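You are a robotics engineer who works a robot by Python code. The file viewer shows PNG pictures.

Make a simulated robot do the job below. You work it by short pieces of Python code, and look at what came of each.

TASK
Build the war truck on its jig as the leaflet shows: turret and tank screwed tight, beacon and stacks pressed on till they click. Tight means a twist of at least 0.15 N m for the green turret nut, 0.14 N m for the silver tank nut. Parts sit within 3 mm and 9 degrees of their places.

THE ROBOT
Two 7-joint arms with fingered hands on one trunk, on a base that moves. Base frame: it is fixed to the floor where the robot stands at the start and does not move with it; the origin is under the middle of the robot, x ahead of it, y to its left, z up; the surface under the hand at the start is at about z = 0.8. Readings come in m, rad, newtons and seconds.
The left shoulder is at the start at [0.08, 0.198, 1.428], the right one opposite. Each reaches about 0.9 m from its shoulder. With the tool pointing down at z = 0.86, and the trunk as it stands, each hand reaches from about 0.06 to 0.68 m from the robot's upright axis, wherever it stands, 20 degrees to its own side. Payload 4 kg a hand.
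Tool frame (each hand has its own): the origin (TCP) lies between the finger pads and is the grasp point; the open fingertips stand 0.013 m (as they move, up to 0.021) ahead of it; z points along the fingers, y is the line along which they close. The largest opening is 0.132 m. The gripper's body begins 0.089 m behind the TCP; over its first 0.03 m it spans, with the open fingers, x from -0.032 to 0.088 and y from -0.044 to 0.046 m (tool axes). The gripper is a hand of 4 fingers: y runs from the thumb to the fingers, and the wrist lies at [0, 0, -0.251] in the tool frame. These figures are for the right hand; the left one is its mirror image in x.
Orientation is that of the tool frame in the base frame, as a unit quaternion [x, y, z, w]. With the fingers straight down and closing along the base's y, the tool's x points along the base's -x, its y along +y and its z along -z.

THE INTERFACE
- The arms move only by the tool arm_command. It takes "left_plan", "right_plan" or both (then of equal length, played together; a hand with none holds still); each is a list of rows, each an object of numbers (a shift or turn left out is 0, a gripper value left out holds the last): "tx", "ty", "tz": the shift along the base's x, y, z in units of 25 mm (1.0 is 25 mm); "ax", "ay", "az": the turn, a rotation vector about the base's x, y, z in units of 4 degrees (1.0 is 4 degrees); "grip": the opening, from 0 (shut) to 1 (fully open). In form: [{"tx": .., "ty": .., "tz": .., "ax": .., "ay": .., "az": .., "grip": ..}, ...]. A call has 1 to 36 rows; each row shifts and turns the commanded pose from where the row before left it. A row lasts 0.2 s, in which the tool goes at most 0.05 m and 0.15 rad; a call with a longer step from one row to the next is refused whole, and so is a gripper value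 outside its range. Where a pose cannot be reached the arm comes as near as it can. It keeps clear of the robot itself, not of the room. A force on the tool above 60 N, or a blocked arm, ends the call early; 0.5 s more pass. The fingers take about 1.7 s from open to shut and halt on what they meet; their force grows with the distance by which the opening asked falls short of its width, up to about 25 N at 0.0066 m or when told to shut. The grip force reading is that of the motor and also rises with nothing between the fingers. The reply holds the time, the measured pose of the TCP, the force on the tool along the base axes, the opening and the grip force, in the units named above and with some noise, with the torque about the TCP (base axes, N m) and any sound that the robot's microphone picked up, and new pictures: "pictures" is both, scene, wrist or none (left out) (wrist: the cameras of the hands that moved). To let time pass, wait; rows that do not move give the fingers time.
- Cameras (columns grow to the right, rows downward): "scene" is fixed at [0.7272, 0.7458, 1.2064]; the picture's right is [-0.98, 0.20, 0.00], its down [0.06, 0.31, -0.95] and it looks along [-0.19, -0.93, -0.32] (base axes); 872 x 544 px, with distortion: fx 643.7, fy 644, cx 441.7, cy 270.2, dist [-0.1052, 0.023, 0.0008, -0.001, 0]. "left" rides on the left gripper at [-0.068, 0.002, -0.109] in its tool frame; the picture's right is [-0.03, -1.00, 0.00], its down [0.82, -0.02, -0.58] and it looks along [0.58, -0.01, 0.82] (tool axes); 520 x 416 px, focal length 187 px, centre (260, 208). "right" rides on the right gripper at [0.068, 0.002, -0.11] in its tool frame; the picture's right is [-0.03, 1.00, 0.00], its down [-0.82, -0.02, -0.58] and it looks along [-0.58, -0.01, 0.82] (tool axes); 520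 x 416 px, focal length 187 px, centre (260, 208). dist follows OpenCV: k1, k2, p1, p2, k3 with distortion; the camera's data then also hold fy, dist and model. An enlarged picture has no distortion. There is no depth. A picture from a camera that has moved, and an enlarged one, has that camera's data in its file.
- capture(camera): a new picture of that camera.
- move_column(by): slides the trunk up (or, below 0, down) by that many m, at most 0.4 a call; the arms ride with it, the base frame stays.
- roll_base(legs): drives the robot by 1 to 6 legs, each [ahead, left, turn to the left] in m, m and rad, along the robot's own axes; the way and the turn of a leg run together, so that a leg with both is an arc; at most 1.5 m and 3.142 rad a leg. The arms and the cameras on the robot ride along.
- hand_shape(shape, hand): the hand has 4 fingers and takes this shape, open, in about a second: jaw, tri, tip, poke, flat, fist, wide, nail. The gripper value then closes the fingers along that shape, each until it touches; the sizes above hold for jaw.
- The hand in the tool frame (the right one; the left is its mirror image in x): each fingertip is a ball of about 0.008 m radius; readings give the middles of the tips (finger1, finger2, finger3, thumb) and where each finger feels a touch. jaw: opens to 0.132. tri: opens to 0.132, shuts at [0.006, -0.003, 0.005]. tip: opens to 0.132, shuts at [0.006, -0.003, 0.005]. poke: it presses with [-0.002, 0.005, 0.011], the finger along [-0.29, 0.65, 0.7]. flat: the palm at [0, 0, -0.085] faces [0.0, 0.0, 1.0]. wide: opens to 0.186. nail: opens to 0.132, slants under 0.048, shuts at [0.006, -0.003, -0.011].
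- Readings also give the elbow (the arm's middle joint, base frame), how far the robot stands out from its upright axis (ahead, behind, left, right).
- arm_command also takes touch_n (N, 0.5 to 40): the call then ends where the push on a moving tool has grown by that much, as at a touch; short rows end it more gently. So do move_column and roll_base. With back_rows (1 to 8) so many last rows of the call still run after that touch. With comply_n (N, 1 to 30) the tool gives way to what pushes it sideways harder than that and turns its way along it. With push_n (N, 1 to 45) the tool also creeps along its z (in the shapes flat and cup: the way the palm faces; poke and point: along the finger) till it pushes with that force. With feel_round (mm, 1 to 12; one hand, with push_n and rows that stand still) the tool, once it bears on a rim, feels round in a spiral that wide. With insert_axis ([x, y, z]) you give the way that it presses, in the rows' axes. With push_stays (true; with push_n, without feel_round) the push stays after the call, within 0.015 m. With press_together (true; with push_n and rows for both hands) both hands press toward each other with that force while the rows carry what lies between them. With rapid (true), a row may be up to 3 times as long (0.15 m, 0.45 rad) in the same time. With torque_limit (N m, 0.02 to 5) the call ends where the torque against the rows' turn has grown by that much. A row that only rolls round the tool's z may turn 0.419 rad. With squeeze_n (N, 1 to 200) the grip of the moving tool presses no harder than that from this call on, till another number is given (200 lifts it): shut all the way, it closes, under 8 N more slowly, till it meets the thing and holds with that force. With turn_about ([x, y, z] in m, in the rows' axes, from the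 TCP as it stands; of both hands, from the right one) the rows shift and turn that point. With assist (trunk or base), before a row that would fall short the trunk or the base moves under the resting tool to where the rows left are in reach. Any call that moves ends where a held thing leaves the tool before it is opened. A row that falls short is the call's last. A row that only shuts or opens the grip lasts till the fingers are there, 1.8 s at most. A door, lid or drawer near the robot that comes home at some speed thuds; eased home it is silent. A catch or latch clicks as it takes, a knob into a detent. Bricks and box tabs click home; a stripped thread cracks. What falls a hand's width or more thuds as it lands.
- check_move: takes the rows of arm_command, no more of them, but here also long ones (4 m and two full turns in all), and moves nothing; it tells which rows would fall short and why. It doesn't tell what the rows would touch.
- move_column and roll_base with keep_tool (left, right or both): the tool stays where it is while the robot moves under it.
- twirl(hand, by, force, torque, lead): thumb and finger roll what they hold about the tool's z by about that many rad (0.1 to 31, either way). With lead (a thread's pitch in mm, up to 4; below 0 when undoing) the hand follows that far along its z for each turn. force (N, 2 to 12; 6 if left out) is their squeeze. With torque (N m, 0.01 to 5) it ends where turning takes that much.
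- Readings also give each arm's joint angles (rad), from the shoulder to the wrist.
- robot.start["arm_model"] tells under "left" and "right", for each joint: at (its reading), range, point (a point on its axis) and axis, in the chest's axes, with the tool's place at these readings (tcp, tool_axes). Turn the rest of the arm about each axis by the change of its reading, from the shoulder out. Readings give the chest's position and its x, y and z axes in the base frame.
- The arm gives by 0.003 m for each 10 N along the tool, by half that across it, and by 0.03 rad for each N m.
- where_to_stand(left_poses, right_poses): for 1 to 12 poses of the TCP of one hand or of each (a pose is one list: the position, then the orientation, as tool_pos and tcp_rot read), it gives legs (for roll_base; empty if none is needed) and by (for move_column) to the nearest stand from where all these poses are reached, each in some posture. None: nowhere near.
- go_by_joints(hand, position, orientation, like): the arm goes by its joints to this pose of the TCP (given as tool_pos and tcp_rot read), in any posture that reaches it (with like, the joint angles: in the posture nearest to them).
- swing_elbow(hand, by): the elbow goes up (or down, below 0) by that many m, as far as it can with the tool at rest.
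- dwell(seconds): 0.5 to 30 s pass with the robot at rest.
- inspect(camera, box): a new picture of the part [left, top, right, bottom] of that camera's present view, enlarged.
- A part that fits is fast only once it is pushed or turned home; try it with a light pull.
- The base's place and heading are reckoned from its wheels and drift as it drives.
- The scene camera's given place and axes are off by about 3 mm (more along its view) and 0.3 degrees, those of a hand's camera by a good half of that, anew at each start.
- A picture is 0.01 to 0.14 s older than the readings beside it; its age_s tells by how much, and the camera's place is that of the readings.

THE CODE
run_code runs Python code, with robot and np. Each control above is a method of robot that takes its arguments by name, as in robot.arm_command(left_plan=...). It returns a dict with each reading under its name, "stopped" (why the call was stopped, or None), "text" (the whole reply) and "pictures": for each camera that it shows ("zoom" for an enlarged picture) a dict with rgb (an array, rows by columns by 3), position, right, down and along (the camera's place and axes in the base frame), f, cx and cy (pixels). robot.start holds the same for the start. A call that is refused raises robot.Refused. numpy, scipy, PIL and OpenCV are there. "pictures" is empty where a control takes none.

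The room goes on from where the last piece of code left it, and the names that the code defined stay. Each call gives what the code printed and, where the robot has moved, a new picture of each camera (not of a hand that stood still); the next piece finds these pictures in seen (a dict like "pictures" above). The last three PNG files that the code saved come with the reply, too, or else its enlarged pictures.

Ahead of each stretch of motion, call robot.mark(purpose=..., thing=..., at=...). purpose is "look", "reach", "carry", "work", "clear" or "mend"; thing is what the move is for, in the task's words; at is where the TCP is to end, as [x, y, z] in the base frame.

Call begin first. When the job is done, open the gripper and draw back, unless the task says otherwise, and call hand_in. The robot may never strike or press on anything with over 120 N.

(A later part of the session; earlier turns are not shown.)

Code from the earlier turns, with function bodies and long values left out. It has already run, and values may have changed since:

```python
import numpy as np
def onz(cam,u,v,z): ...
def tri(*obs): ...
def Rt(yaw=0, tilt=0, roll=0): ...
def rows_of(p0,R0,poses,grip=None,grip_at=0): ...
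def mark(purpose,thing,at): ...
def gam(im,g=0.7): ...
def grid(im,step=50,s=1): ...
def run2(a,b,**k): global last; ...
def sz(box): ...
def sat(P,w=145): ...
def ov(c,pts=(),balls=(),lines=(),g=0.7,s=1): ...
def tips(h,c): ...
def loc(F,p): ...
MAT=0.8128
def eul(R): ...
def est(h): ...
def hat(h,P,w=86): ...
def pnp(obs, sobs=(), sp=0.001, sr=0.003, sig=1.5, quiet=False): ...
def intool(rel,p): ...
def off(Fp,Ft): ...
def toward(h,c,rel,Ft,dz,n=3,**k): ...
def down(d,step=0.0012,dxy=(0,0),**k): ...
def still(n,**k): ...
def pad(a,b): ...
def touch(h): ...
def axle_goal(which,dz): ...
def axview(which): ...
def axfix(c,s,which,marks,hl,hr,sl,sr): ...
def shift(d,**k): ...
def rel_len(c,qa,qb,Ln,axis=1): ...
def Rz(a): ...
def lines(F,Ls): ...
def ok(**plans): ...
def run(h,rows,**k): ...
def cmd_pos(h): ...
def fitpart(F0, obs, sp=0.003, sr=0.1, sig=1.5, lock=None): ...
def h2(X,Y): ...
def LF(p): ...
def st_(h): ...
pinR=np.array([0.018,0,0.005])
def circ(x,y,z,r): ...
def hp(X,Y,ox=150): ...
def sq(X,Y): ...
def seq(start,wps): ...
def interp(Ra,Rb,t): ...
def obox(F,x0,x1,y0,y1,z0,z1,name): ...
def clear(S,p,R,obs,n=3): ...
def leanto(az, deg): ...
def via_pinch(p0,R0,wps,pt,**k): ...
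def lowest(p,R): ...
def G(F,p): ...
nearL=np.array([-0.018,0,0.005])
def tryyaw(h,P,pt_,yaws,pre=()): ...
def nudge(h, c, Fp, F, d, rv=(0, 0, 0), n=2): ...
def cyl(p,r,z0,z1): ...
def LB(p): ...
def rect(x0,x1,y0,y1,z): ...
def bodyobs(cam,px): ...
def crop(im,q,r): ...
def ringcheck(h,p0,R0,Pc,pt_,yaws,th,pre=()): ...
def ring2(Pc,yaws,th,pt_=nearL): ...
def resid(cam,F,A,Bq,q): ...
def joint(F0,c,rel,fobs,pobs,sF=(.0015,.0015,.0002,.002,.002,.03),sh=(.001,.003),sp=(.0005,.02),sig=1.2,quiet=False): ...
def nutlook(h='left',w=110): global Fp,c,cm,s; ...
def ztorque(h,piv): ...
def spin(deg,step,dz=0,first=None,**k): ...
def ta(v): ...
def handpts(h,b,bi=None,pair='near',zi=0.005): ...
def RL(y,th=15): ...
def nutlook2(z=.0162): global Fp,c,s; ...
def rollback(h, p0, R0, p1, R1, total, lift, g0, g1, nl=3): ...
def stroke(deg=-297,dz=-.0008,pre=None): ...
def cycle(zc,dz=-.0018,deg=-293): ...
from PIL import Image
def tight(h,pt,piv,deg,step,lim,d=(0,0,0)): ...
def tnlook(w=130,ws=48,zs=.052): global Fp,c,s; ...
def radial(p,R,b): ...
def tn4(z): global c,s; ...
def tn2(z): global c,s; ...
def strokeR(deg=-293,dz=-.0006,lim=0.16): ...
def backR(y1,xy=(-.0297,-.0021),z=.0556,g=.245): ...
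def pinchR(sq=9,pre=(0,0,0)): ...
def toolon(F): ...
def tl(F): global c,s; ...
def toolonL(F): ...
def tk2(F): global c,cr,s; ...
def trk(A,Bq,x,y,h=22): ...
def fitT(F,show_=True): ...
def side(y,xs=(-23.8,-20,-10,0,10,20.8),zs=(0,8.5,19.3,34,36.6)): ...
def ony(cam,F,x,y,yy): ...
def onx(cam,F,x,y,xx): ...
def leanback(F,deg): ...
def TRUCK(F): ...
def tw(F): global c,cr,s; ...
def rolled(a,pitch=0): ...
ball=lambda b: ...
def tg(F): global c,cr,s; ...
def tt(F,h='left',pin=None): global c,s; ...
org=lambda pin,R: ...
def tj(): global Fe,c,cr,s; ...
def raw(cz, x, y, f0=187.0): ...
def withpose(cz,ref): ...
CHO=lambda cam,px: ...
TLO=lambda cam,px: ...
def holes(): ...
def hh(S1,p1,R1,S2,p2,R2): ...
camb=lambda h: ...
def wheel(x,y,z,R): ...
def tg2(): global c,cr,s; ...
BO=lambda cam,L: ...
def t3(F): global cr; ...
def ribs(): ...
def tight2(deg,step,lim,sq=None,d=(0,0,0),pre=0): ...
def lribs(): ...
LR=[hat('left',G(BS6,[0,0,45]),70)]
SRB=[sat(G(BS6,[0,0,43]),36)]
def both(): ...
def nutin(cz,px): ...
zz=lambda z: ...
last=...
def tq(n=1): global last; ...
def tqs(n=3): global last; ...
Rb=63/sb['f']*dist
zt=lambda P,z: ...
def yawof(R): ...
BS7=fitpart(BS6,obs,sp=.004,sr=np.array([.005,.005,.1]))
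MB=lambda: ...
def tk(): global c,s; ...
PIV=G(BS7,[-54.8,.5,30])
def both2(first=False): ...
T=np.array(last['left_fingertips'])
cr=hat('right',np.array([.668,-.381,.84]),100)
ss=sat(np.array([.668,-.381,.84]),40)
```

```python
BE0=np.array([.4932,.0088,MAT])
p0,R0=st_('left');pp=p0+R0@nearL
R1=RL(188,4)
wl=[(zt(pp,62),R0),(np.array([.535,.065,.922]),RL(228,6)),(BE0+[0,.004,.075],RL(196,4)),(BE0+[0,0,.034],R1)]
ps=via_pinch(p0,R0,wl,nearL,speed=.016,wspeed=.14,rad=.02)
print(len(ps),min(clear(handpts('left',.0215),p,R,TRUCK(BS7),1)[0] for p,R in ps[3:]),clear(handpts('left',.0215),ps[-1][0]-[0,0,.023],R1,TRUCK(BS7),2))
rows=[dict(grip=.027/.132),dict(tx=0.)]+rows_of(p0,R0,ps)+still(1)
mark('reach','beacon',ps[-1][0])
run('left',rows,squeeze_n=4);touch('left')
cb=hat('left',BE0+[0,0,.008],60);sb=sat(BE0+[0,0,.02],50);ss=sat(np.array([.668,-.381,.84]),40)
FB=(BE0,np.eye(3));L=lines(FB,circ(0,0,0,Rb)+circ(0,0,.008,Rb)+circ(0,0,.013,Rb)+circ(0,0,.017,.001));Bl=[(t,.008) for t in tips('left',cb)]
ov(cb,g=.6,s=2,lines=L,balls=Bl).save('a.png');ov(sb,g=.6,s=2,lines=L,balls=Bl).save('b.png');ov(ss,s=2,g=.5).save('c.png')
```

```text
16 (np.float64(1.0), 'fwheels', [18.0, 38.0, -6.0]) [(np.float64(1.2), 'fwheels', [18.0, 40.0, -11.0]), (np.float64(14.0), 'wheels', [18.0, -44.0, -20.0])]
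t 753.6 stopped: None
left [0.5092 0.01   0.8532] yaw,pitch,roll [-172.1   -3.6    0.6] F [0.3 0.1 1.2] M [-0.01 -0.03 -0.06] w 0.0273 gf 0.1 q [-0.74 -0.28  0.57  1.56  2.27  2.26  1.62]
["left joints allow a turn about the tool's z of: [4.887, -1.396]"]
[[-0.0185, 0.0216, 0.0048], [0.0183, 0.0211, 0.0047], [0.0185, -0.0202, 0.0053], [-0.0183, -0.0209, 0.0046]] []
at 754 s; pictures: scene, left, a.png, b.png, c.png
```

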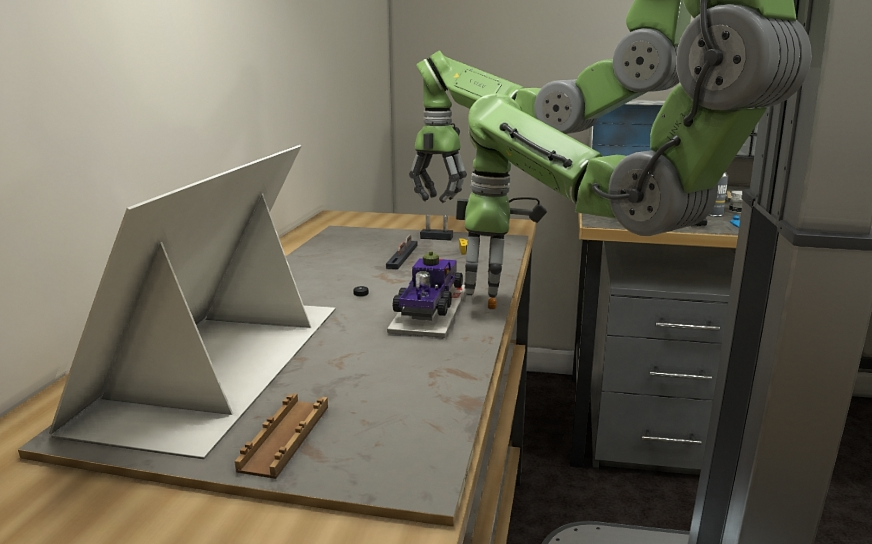

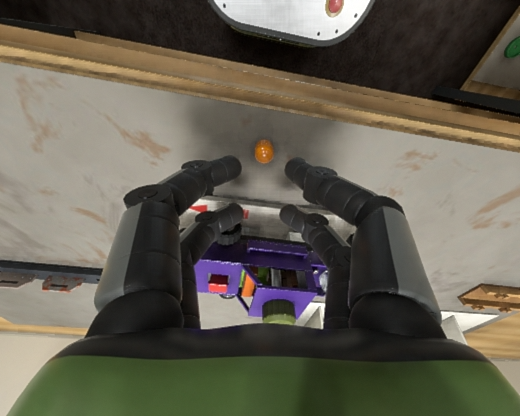

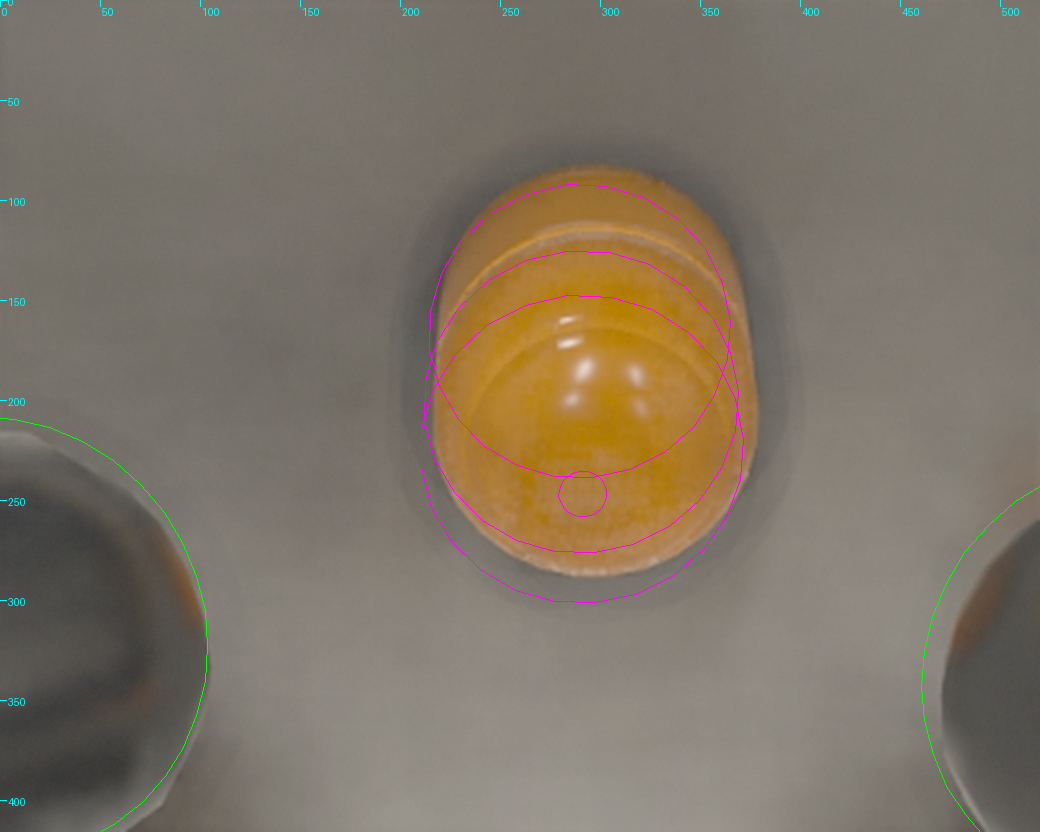

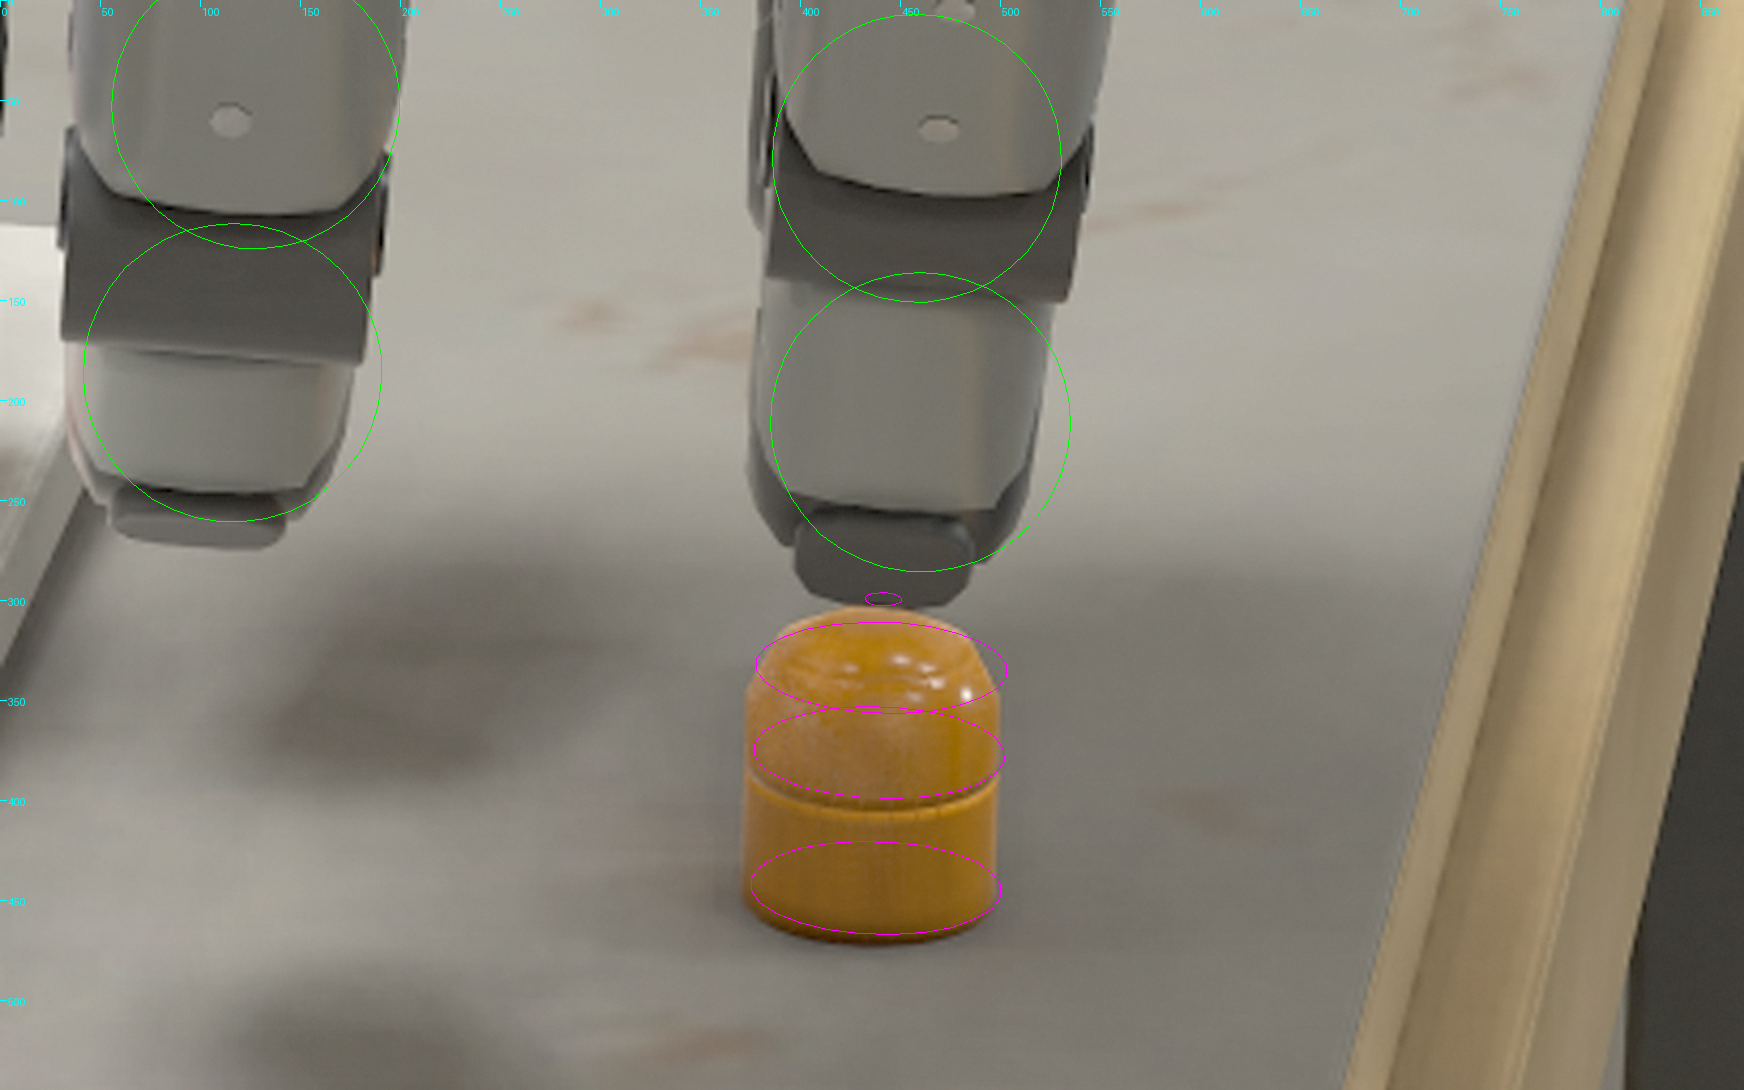

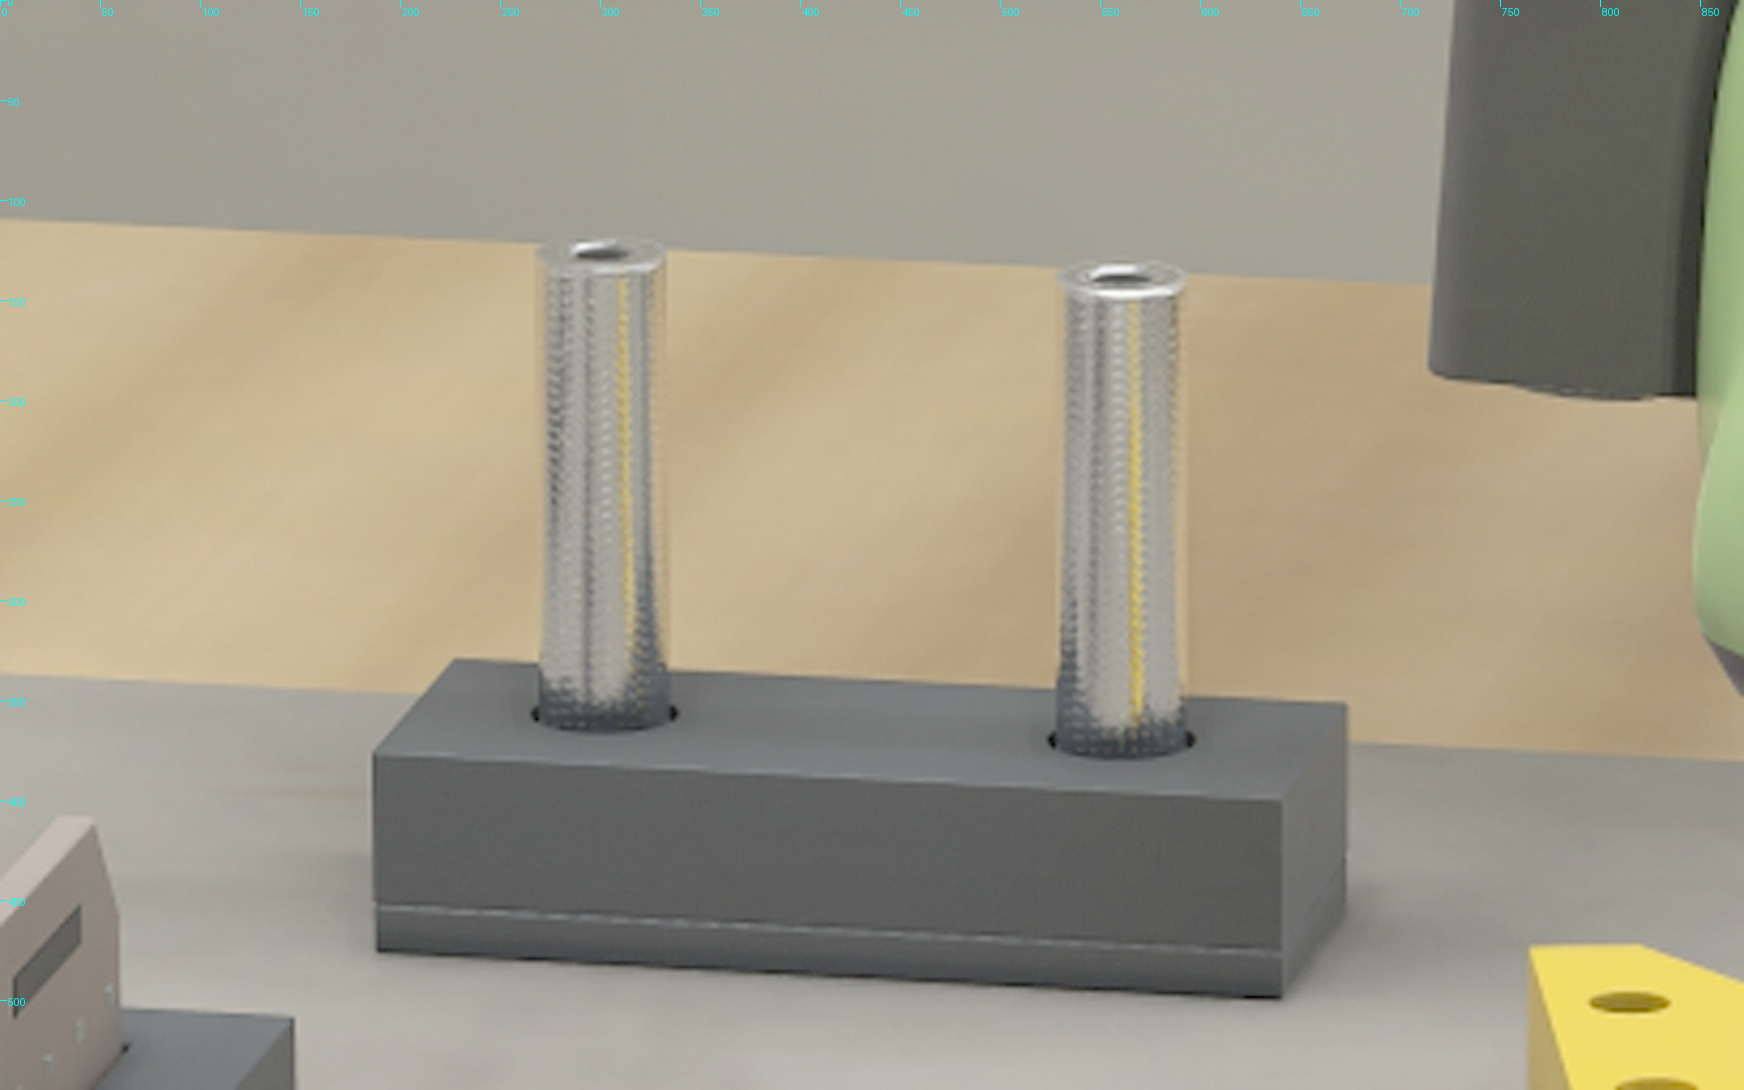

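```python
SA,r=tri((ss,561,139),(cr,363.5,249));SB,r2=tri((ss,301,126),(cr,149,313));print(SA,r,SB,r2)
HA,r=tri((ss,561,370),(cr,357,190));HB,r2=tri((ss,302,357),(cr,172.5,249));print(HA,r,HB,r2,65/ss['f']*np.dot(SA-ss['position'],ss['along']))
print(onz(ss,641,498,MAT),onz(ss,188,476,MAT))
BE1=onz(cb,297,156,MAT);print(BE1)
p0,R0=st_('left');pe=cb['tp']+cb['tR']@nearL;pc=p0+R0@nearL;print(pe,pc)
R1=RL(177,4);tgt=BE1+[0,0,.0112]+(pc-pe)*[.5,.5,.7]
ps=via_pinch(p0,R0,[(tgt+[0,0,.008],R1),(tgt,R1)],nearL,n=6,rad=.004)
print(min(clear(handpts('left',.0215),p,R,TRUCK(BS7),1)[0] for p,R in ps[1:]))
mark('reach','beacon',ps[-1][0])
run('left',rows_of(p0,R0,ps)+still(2));touch('left')
def bk(P,w=60,ws=40):
    global cb,sb
    cb=hat('left',P+[0,0,.008],w);sb=sat(P+[0,0,.012],ws)
    FB=(P,np.eye(3));L=lines(FB,circ(0,0,0,Rb)+circ(0,0,.008,Rb)+circ(0,0,.011,.0005));Bl=[(t,.008) for t in tips('left',cb)]
    ov(cb,g=.6,s=2,lines=L,balls=Bl).save('a.png');ov(sb,g=.6,s=2,lines=L,balls=Bl).save('b.png');print('pinch-beacon',(cb['tp']+cb['tR']@nearL-P)*1000)
bk(BE1)
```

```text
[ 0.6483 -0.3783  0.8635] [0.0005, 0.0005] [ 0.6879 -0.3781  0.8634] [0.0007, 0.0007]
[ 0.6482 -0.3784  0.8278] [0.0006, 0.0006] [ 0.6881 -0.3779  0.8277] [0.0006, 0.0006] 0.009705735380184736
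[ 0.6337 -0.3637  0.8128] [ 0.7028 -0.3619  0.8128]
[0.492  0.0093 0.8128]
[0.4922 0.0082 0.8474] [0.4934 0.0086 0.8472]
(np.float64(3.3), 'fwheels', [18.0, 38.0, -6.0])
t 755.3 stopped: None
left [0.5103 0.0092 0.8292] yaw,pitch,roll [176.5  -3.8  -0.5] F [-0.1  0.8 -0.4] M [0.   0.02 0.  ] w 0.0273 gf 0.0 q [-0.74 -0.28  0.52  1.54  2.37  2.13  1.5 ]
["left joints allow a turn about the tool's z of: [4.712, -1.571]"]
[[-0.0185, 0.0216, 0.0048], [0.0183, 0.0211, 0.0047], [0.0185, -0.0202, 0.0053], [-0.0183, -0.0209, 0.0046]] []
pinch-beacon [ 1.1884  0.9491 10.3451]
at 755 s; pictures: scene, left, a.png, b.png
```

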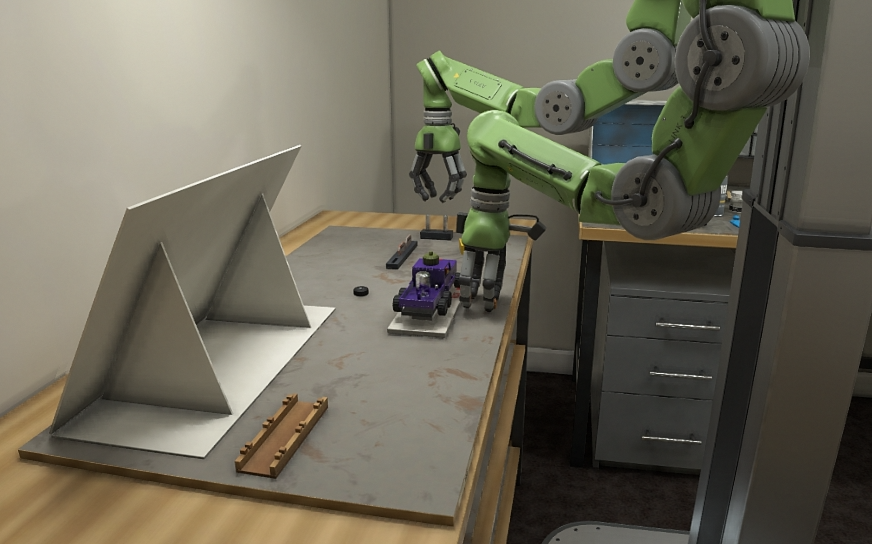

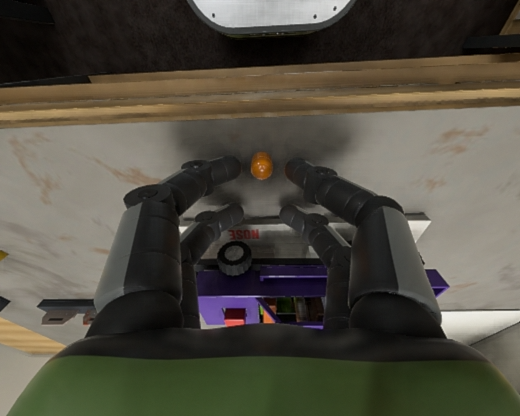

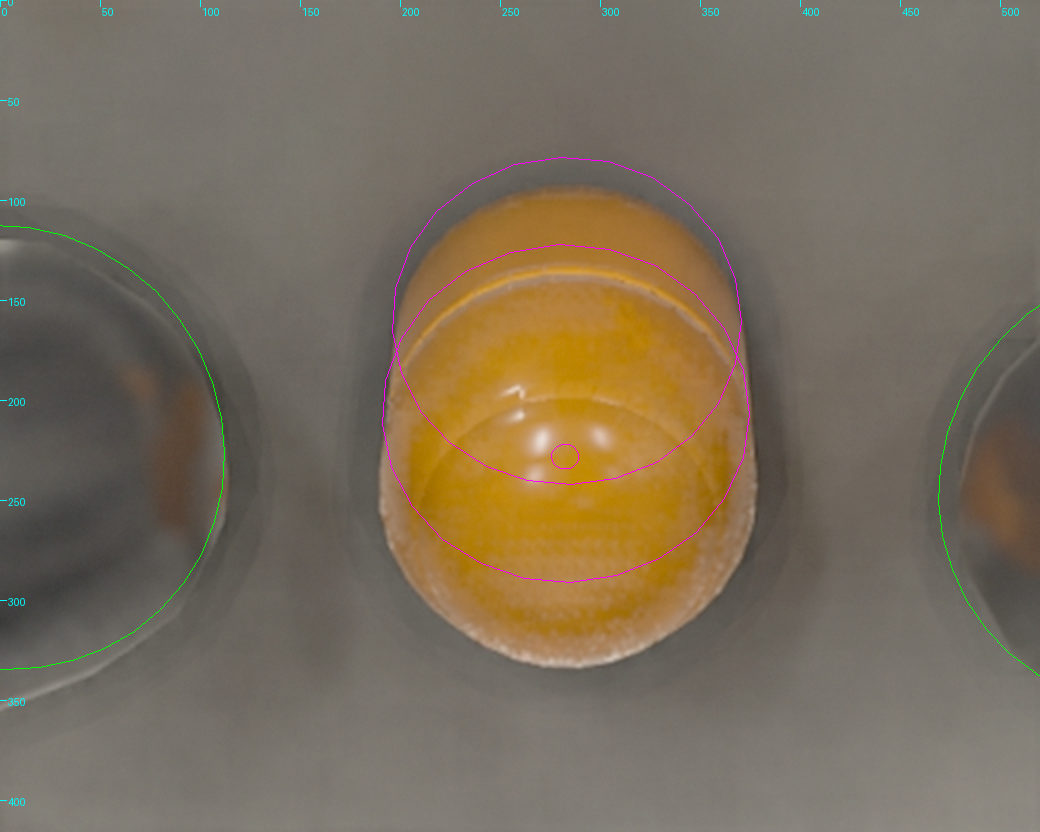

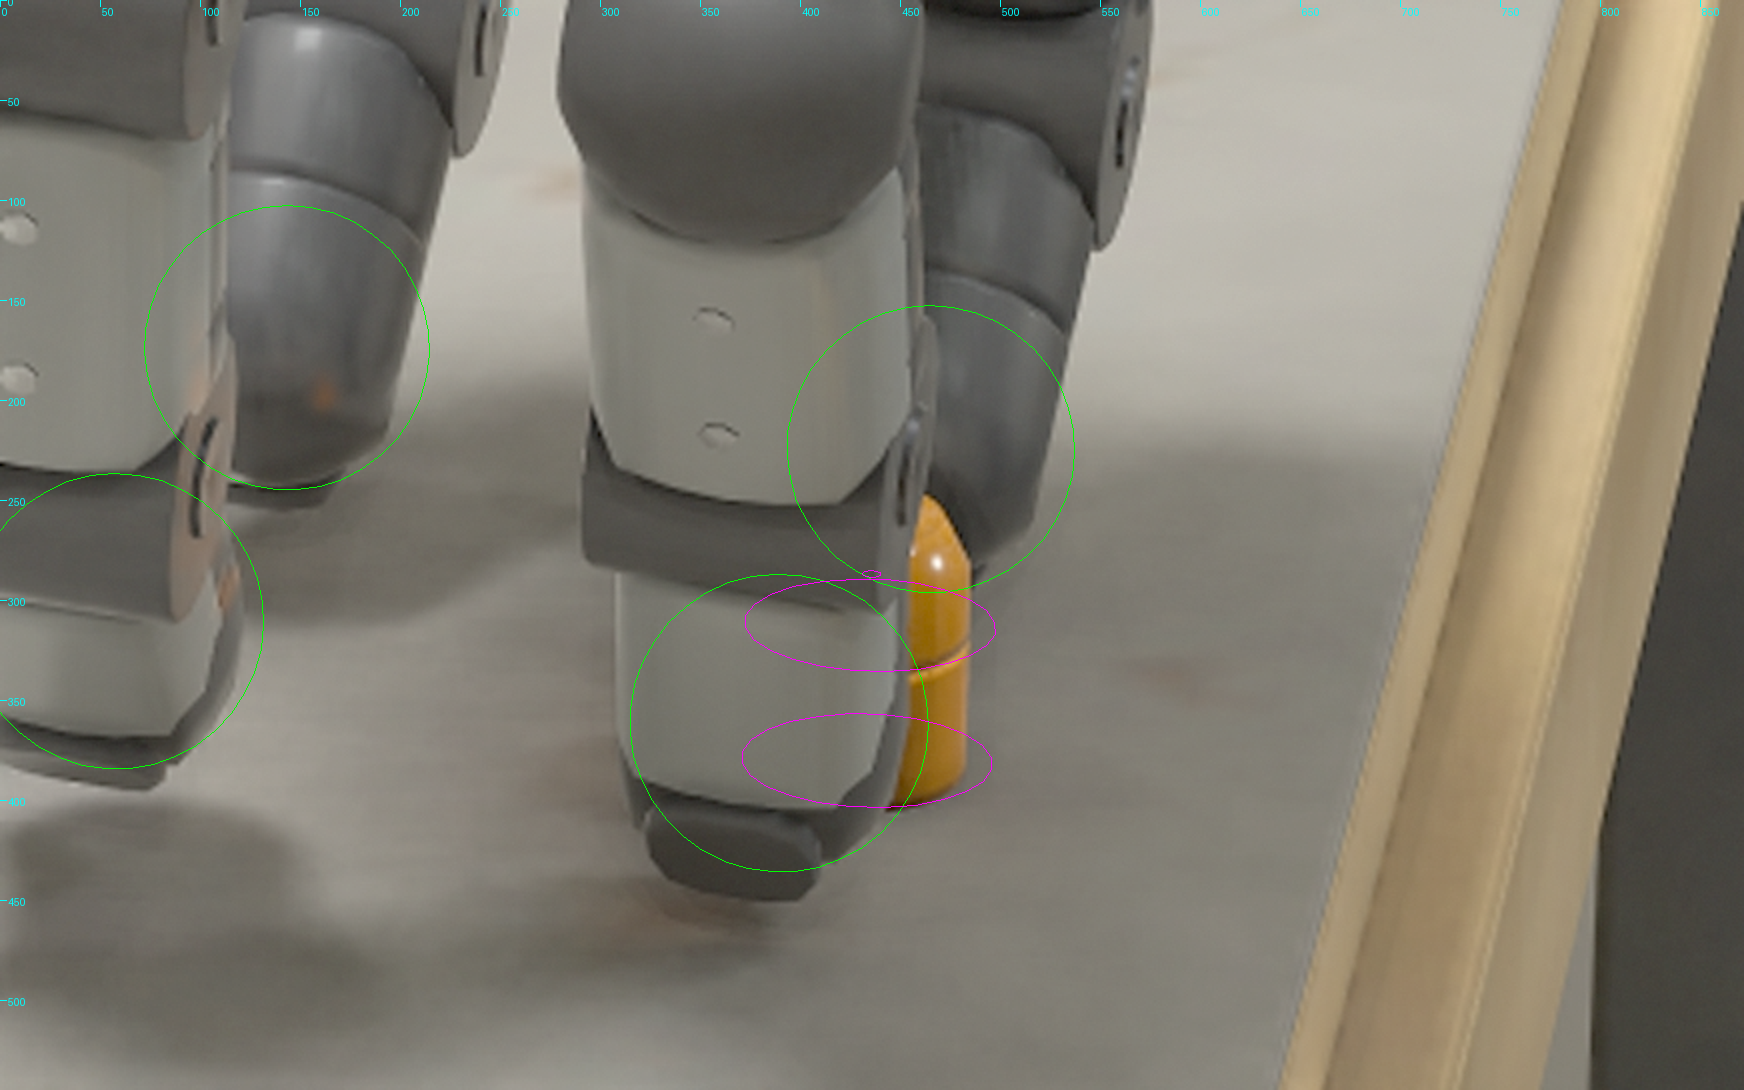

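```python
R=cb['tR'];d=R@np.array([0,.0011,0]);d[2]=-.0004
mark('reach','beacon',cmd_pos('left')+d)
run('left',[shift(d)]+still(1,grip=0.0)+still(3),squeeze_n=4);touch('left');print(last.get('left_mean force'))
BE1=BE1+[.0011,0,0];bk(BE1)
```

```text
t 757.1 stopped: None
left [0.5092 0.0062 0.8293] yaw,pitch,roll [176.6  -4.   -0.7] F [-0.3  0.9 -0.8] M [-0.05 -0.02  0.  ] w 0.0061 gf 3.6 q [-0.74 -0.27  0.52  1.53  2.37  2.13  1.5 ]
["left joints allow a turn about the tool's z of: [4.712, -1.396]"]
[[-0.0176, 0.0137, 0.0057], [0.0182, 0.0062, 0.0053], [0.0178, -0.0052, 0.0047], [-0.0181, -0.0127, 0.005]] ['left_touch: [[-0.0178, 0.0073, 0.0046], -, -, [-0.0182, -0.0069, 0.0047]]']
[0.17, 0.19, 0.46]
pinch-beacon [-1.3706 -1.2315 11.2988]
at 757 s; pictures: scene, left, a.png, b.png
```

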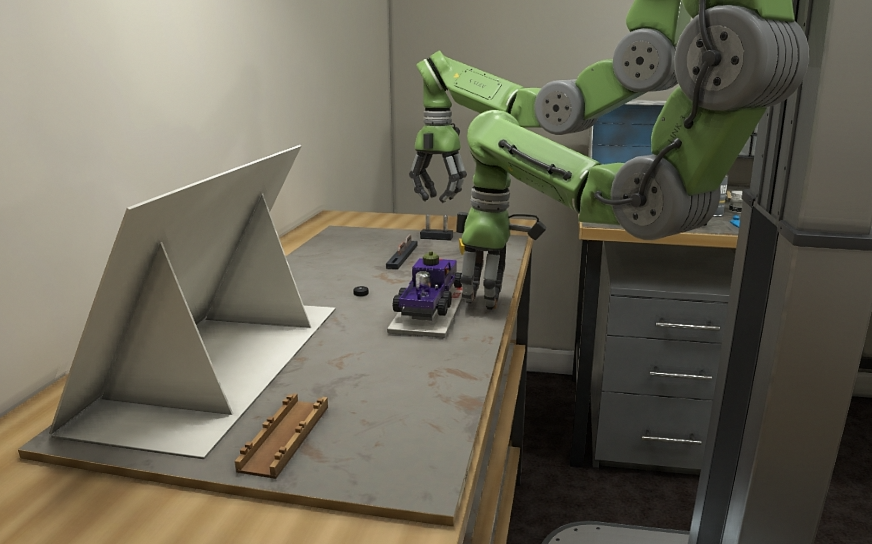

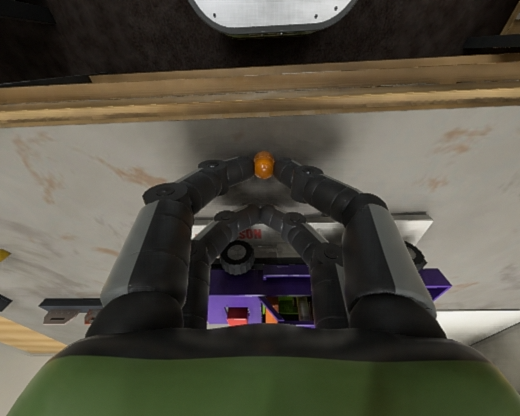

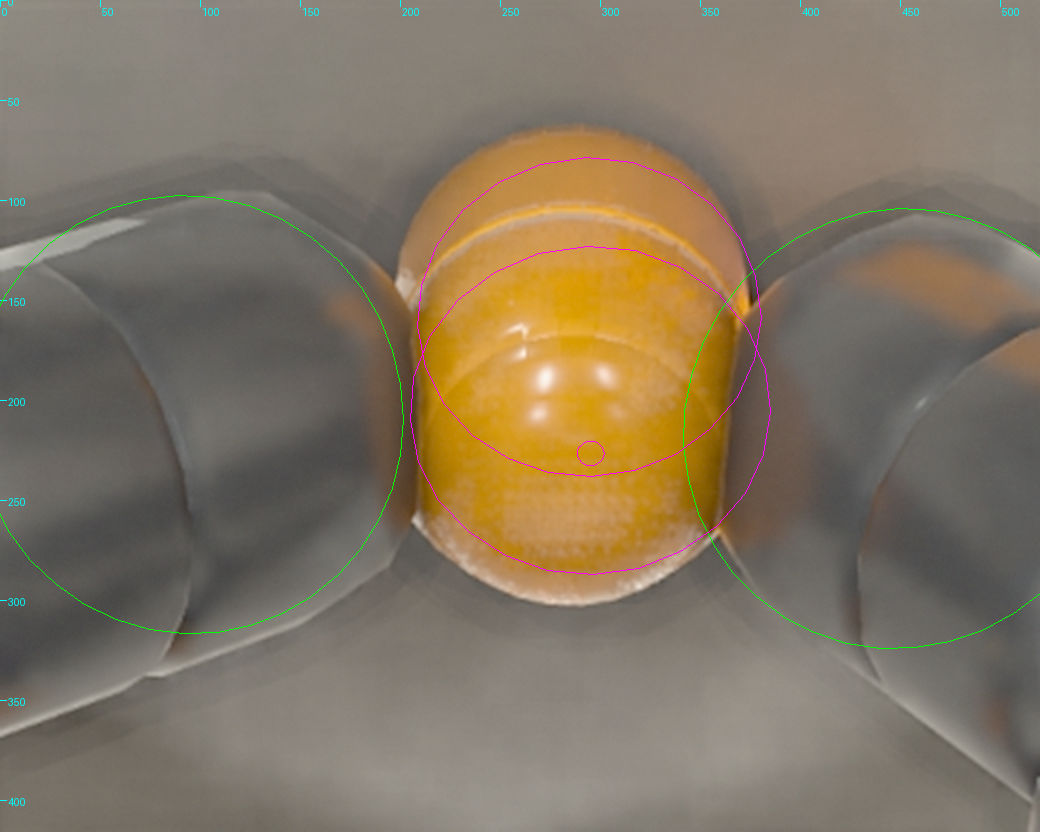

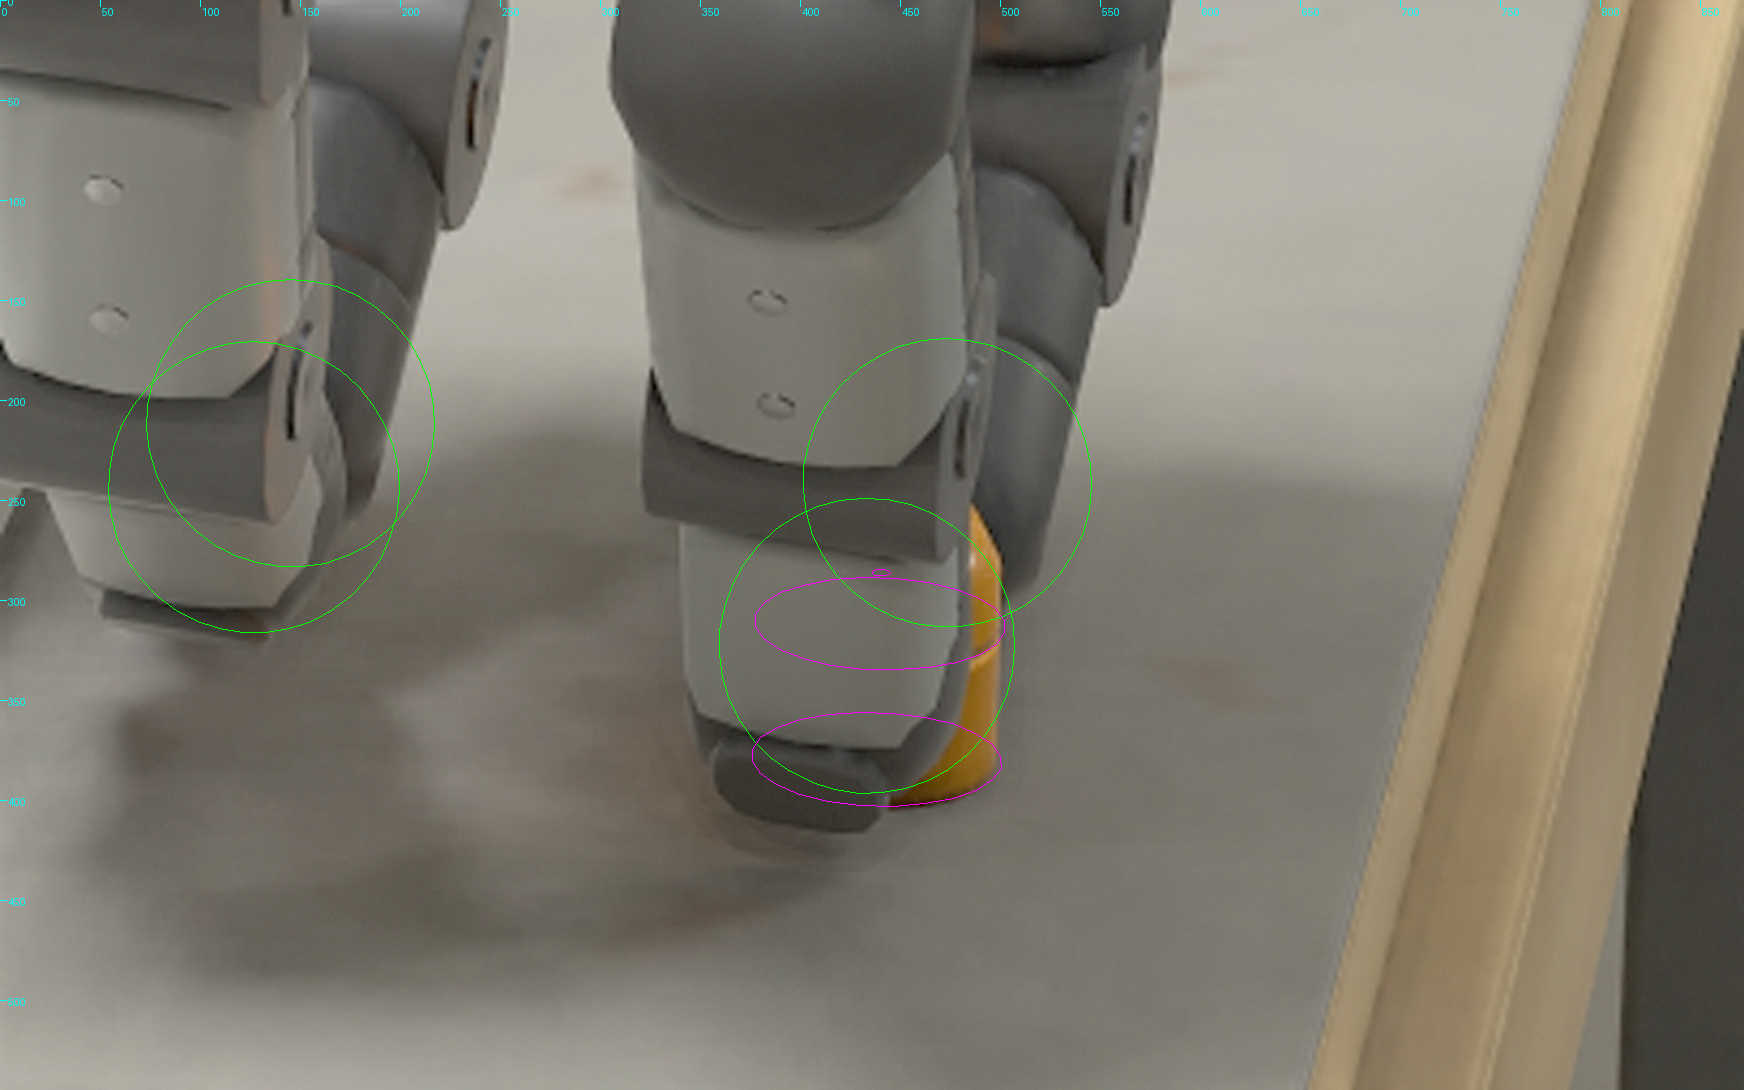

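```python
Pb=onz(cb,287,143,MAT);BEt=cb['tR'].T@(Pb-cb['tp']);print('beacon base in tool',BEt*1000)
p0,R0=st_('left');pp=p0+R0@BEt;print(pp-Pb)
R1=Rz(-47)@R0
POST=G(BS7,[0,0,0])+[.0004,0,0]
wl=[(pp+[-.002,0,.065],R0),(np.array([.535,.022,.928]),Rz(-22)@R0),(zt(POST,74),R1),(zt(POST,63),R1)]
psL=via_pinch(p0,R0,wl,BEt,speed=.017,wspeed=.12,rad=[.03,.03,.008,0])
hp=handpts('left',.0132,.006)+[(BEt+[0,0,-.006],.007)]
print(len(psL),min(clear(hp,p,R,TRUCK(BS7),1)[0] for p,R in psL))
pR0,RR0=st_('right');ce=est('right');print(pR0-ce[0])
RRs=Rt(66,0);tg=SA+[0,0,-.0035]
psR=via_pinch(pR0,RR0,[(tg+[0,0,.022],RRs),(tg,RRs)],pinR,n=9,rad=.01);psR+=[psR[-1]]*(len(psL)-9)
a=rows_of(p0,R0,psL)+still(2);b_=rows_of(pR0,RR0,psR,grip=.022/.132)+still(2)
assert ok(left_plan=a,right_plan=b_)
mark('carry','beacon',psL[-1][0])
run2(a,b_);touch('left');touch('right')
def bk2():
    global cb,sb
    cb=hat('left',G(BS7,[0,0,56]),70);sb=sat(G(BS7,[0,0,58]),36);P=cb['tp']+cb['tR']@BEt
    L=lines((P,np.eye(3)),circ(0,0,0,Rb)+circ(0,0,.008,Rb))+lines(BS7,circ(0,0,.0476,.0128)+circ(0,0,.0501,.010)+circ(0,0,.0568,.002))
    ov(cb,g=.6,s=2,lines=L).save('a.png');ov(sb,g=.6,s=2,lines=L).save('b.png');print('beacon base in body',(loc(BS7,P)*1000).round(1))
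bk2()
cr=hat('right',tg,70);ov(cr,s=2,g=.6,lines=lines((SA,np.eye(3)),circ(0,0,0,.00485)+circ(0,0,-.0035,.0005)+circ(0,0,-.0357,.00485)),balls=[(t,.008) for t in tips('right',cr)]).save('c.png');print((cr['tp']+cr['tR']@pinR-SA)*1000)
```

```text
beacon base in tool [-19.0349  -0.728   16.2491]
[ 0.0007  0.0002 -0.0007]
14 (np.float64(5.2), 'peg', [-19.0, -1.0, 10.0])
[-0.0001  0.0009  0.0015]
t 760.4 stopped: None
left [0.5986 0.022  0.936 ] yaw,pitch,roll [129.9  -2.5  -3.2] F [-0.9  0.4  0.5] M [ 0.01 -0.01 -0.03] w 0.0061 gf 4.1 q [-0.53 -0.22  0.93  1.25  2.23  2.44  0.29]
right [ 0.6552 -0.3623  0.8645] yaw,pitch,roll [66.3  0.  -0. ] F [-0.5 -0.4  0.8] M [-0.    0.01  0.05] w 0.0207 gf 0.0 q [ 0.46  0.09  0.62  1.04  2.38  2.18 -0.81]
["left joints allow a turn about the tool's z of: [3.491, -2.967]", "right joints allow a turn about the tool's z of: [3.84, -2.269]"]
[[-0.0177, 0.012, 0.0056], [0.0182, 0.0062, 0.0053], [0.0178, -0.0052, 0.0047], [-0.0181, -0.0127, 0.005]] ['left_touch: [[-0.0181, 0.0073, 0.0046], -, -, [-0.0179, -0.0064, 0.0056]]']
[[0.0182, 0.0185, 0.0068], [-0.0183, 0.0193, 0.0048], [-0.0177, -0.0183, 0.0049], [0.0193, -0.0197, 0.0066]] []
beacon base in body [ 1.   0.9 64. ]
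[-0.4473 -0.7223 -4.1729]
at 760 s; pictures: scene, right, left, a.png, b.png, c.png
```

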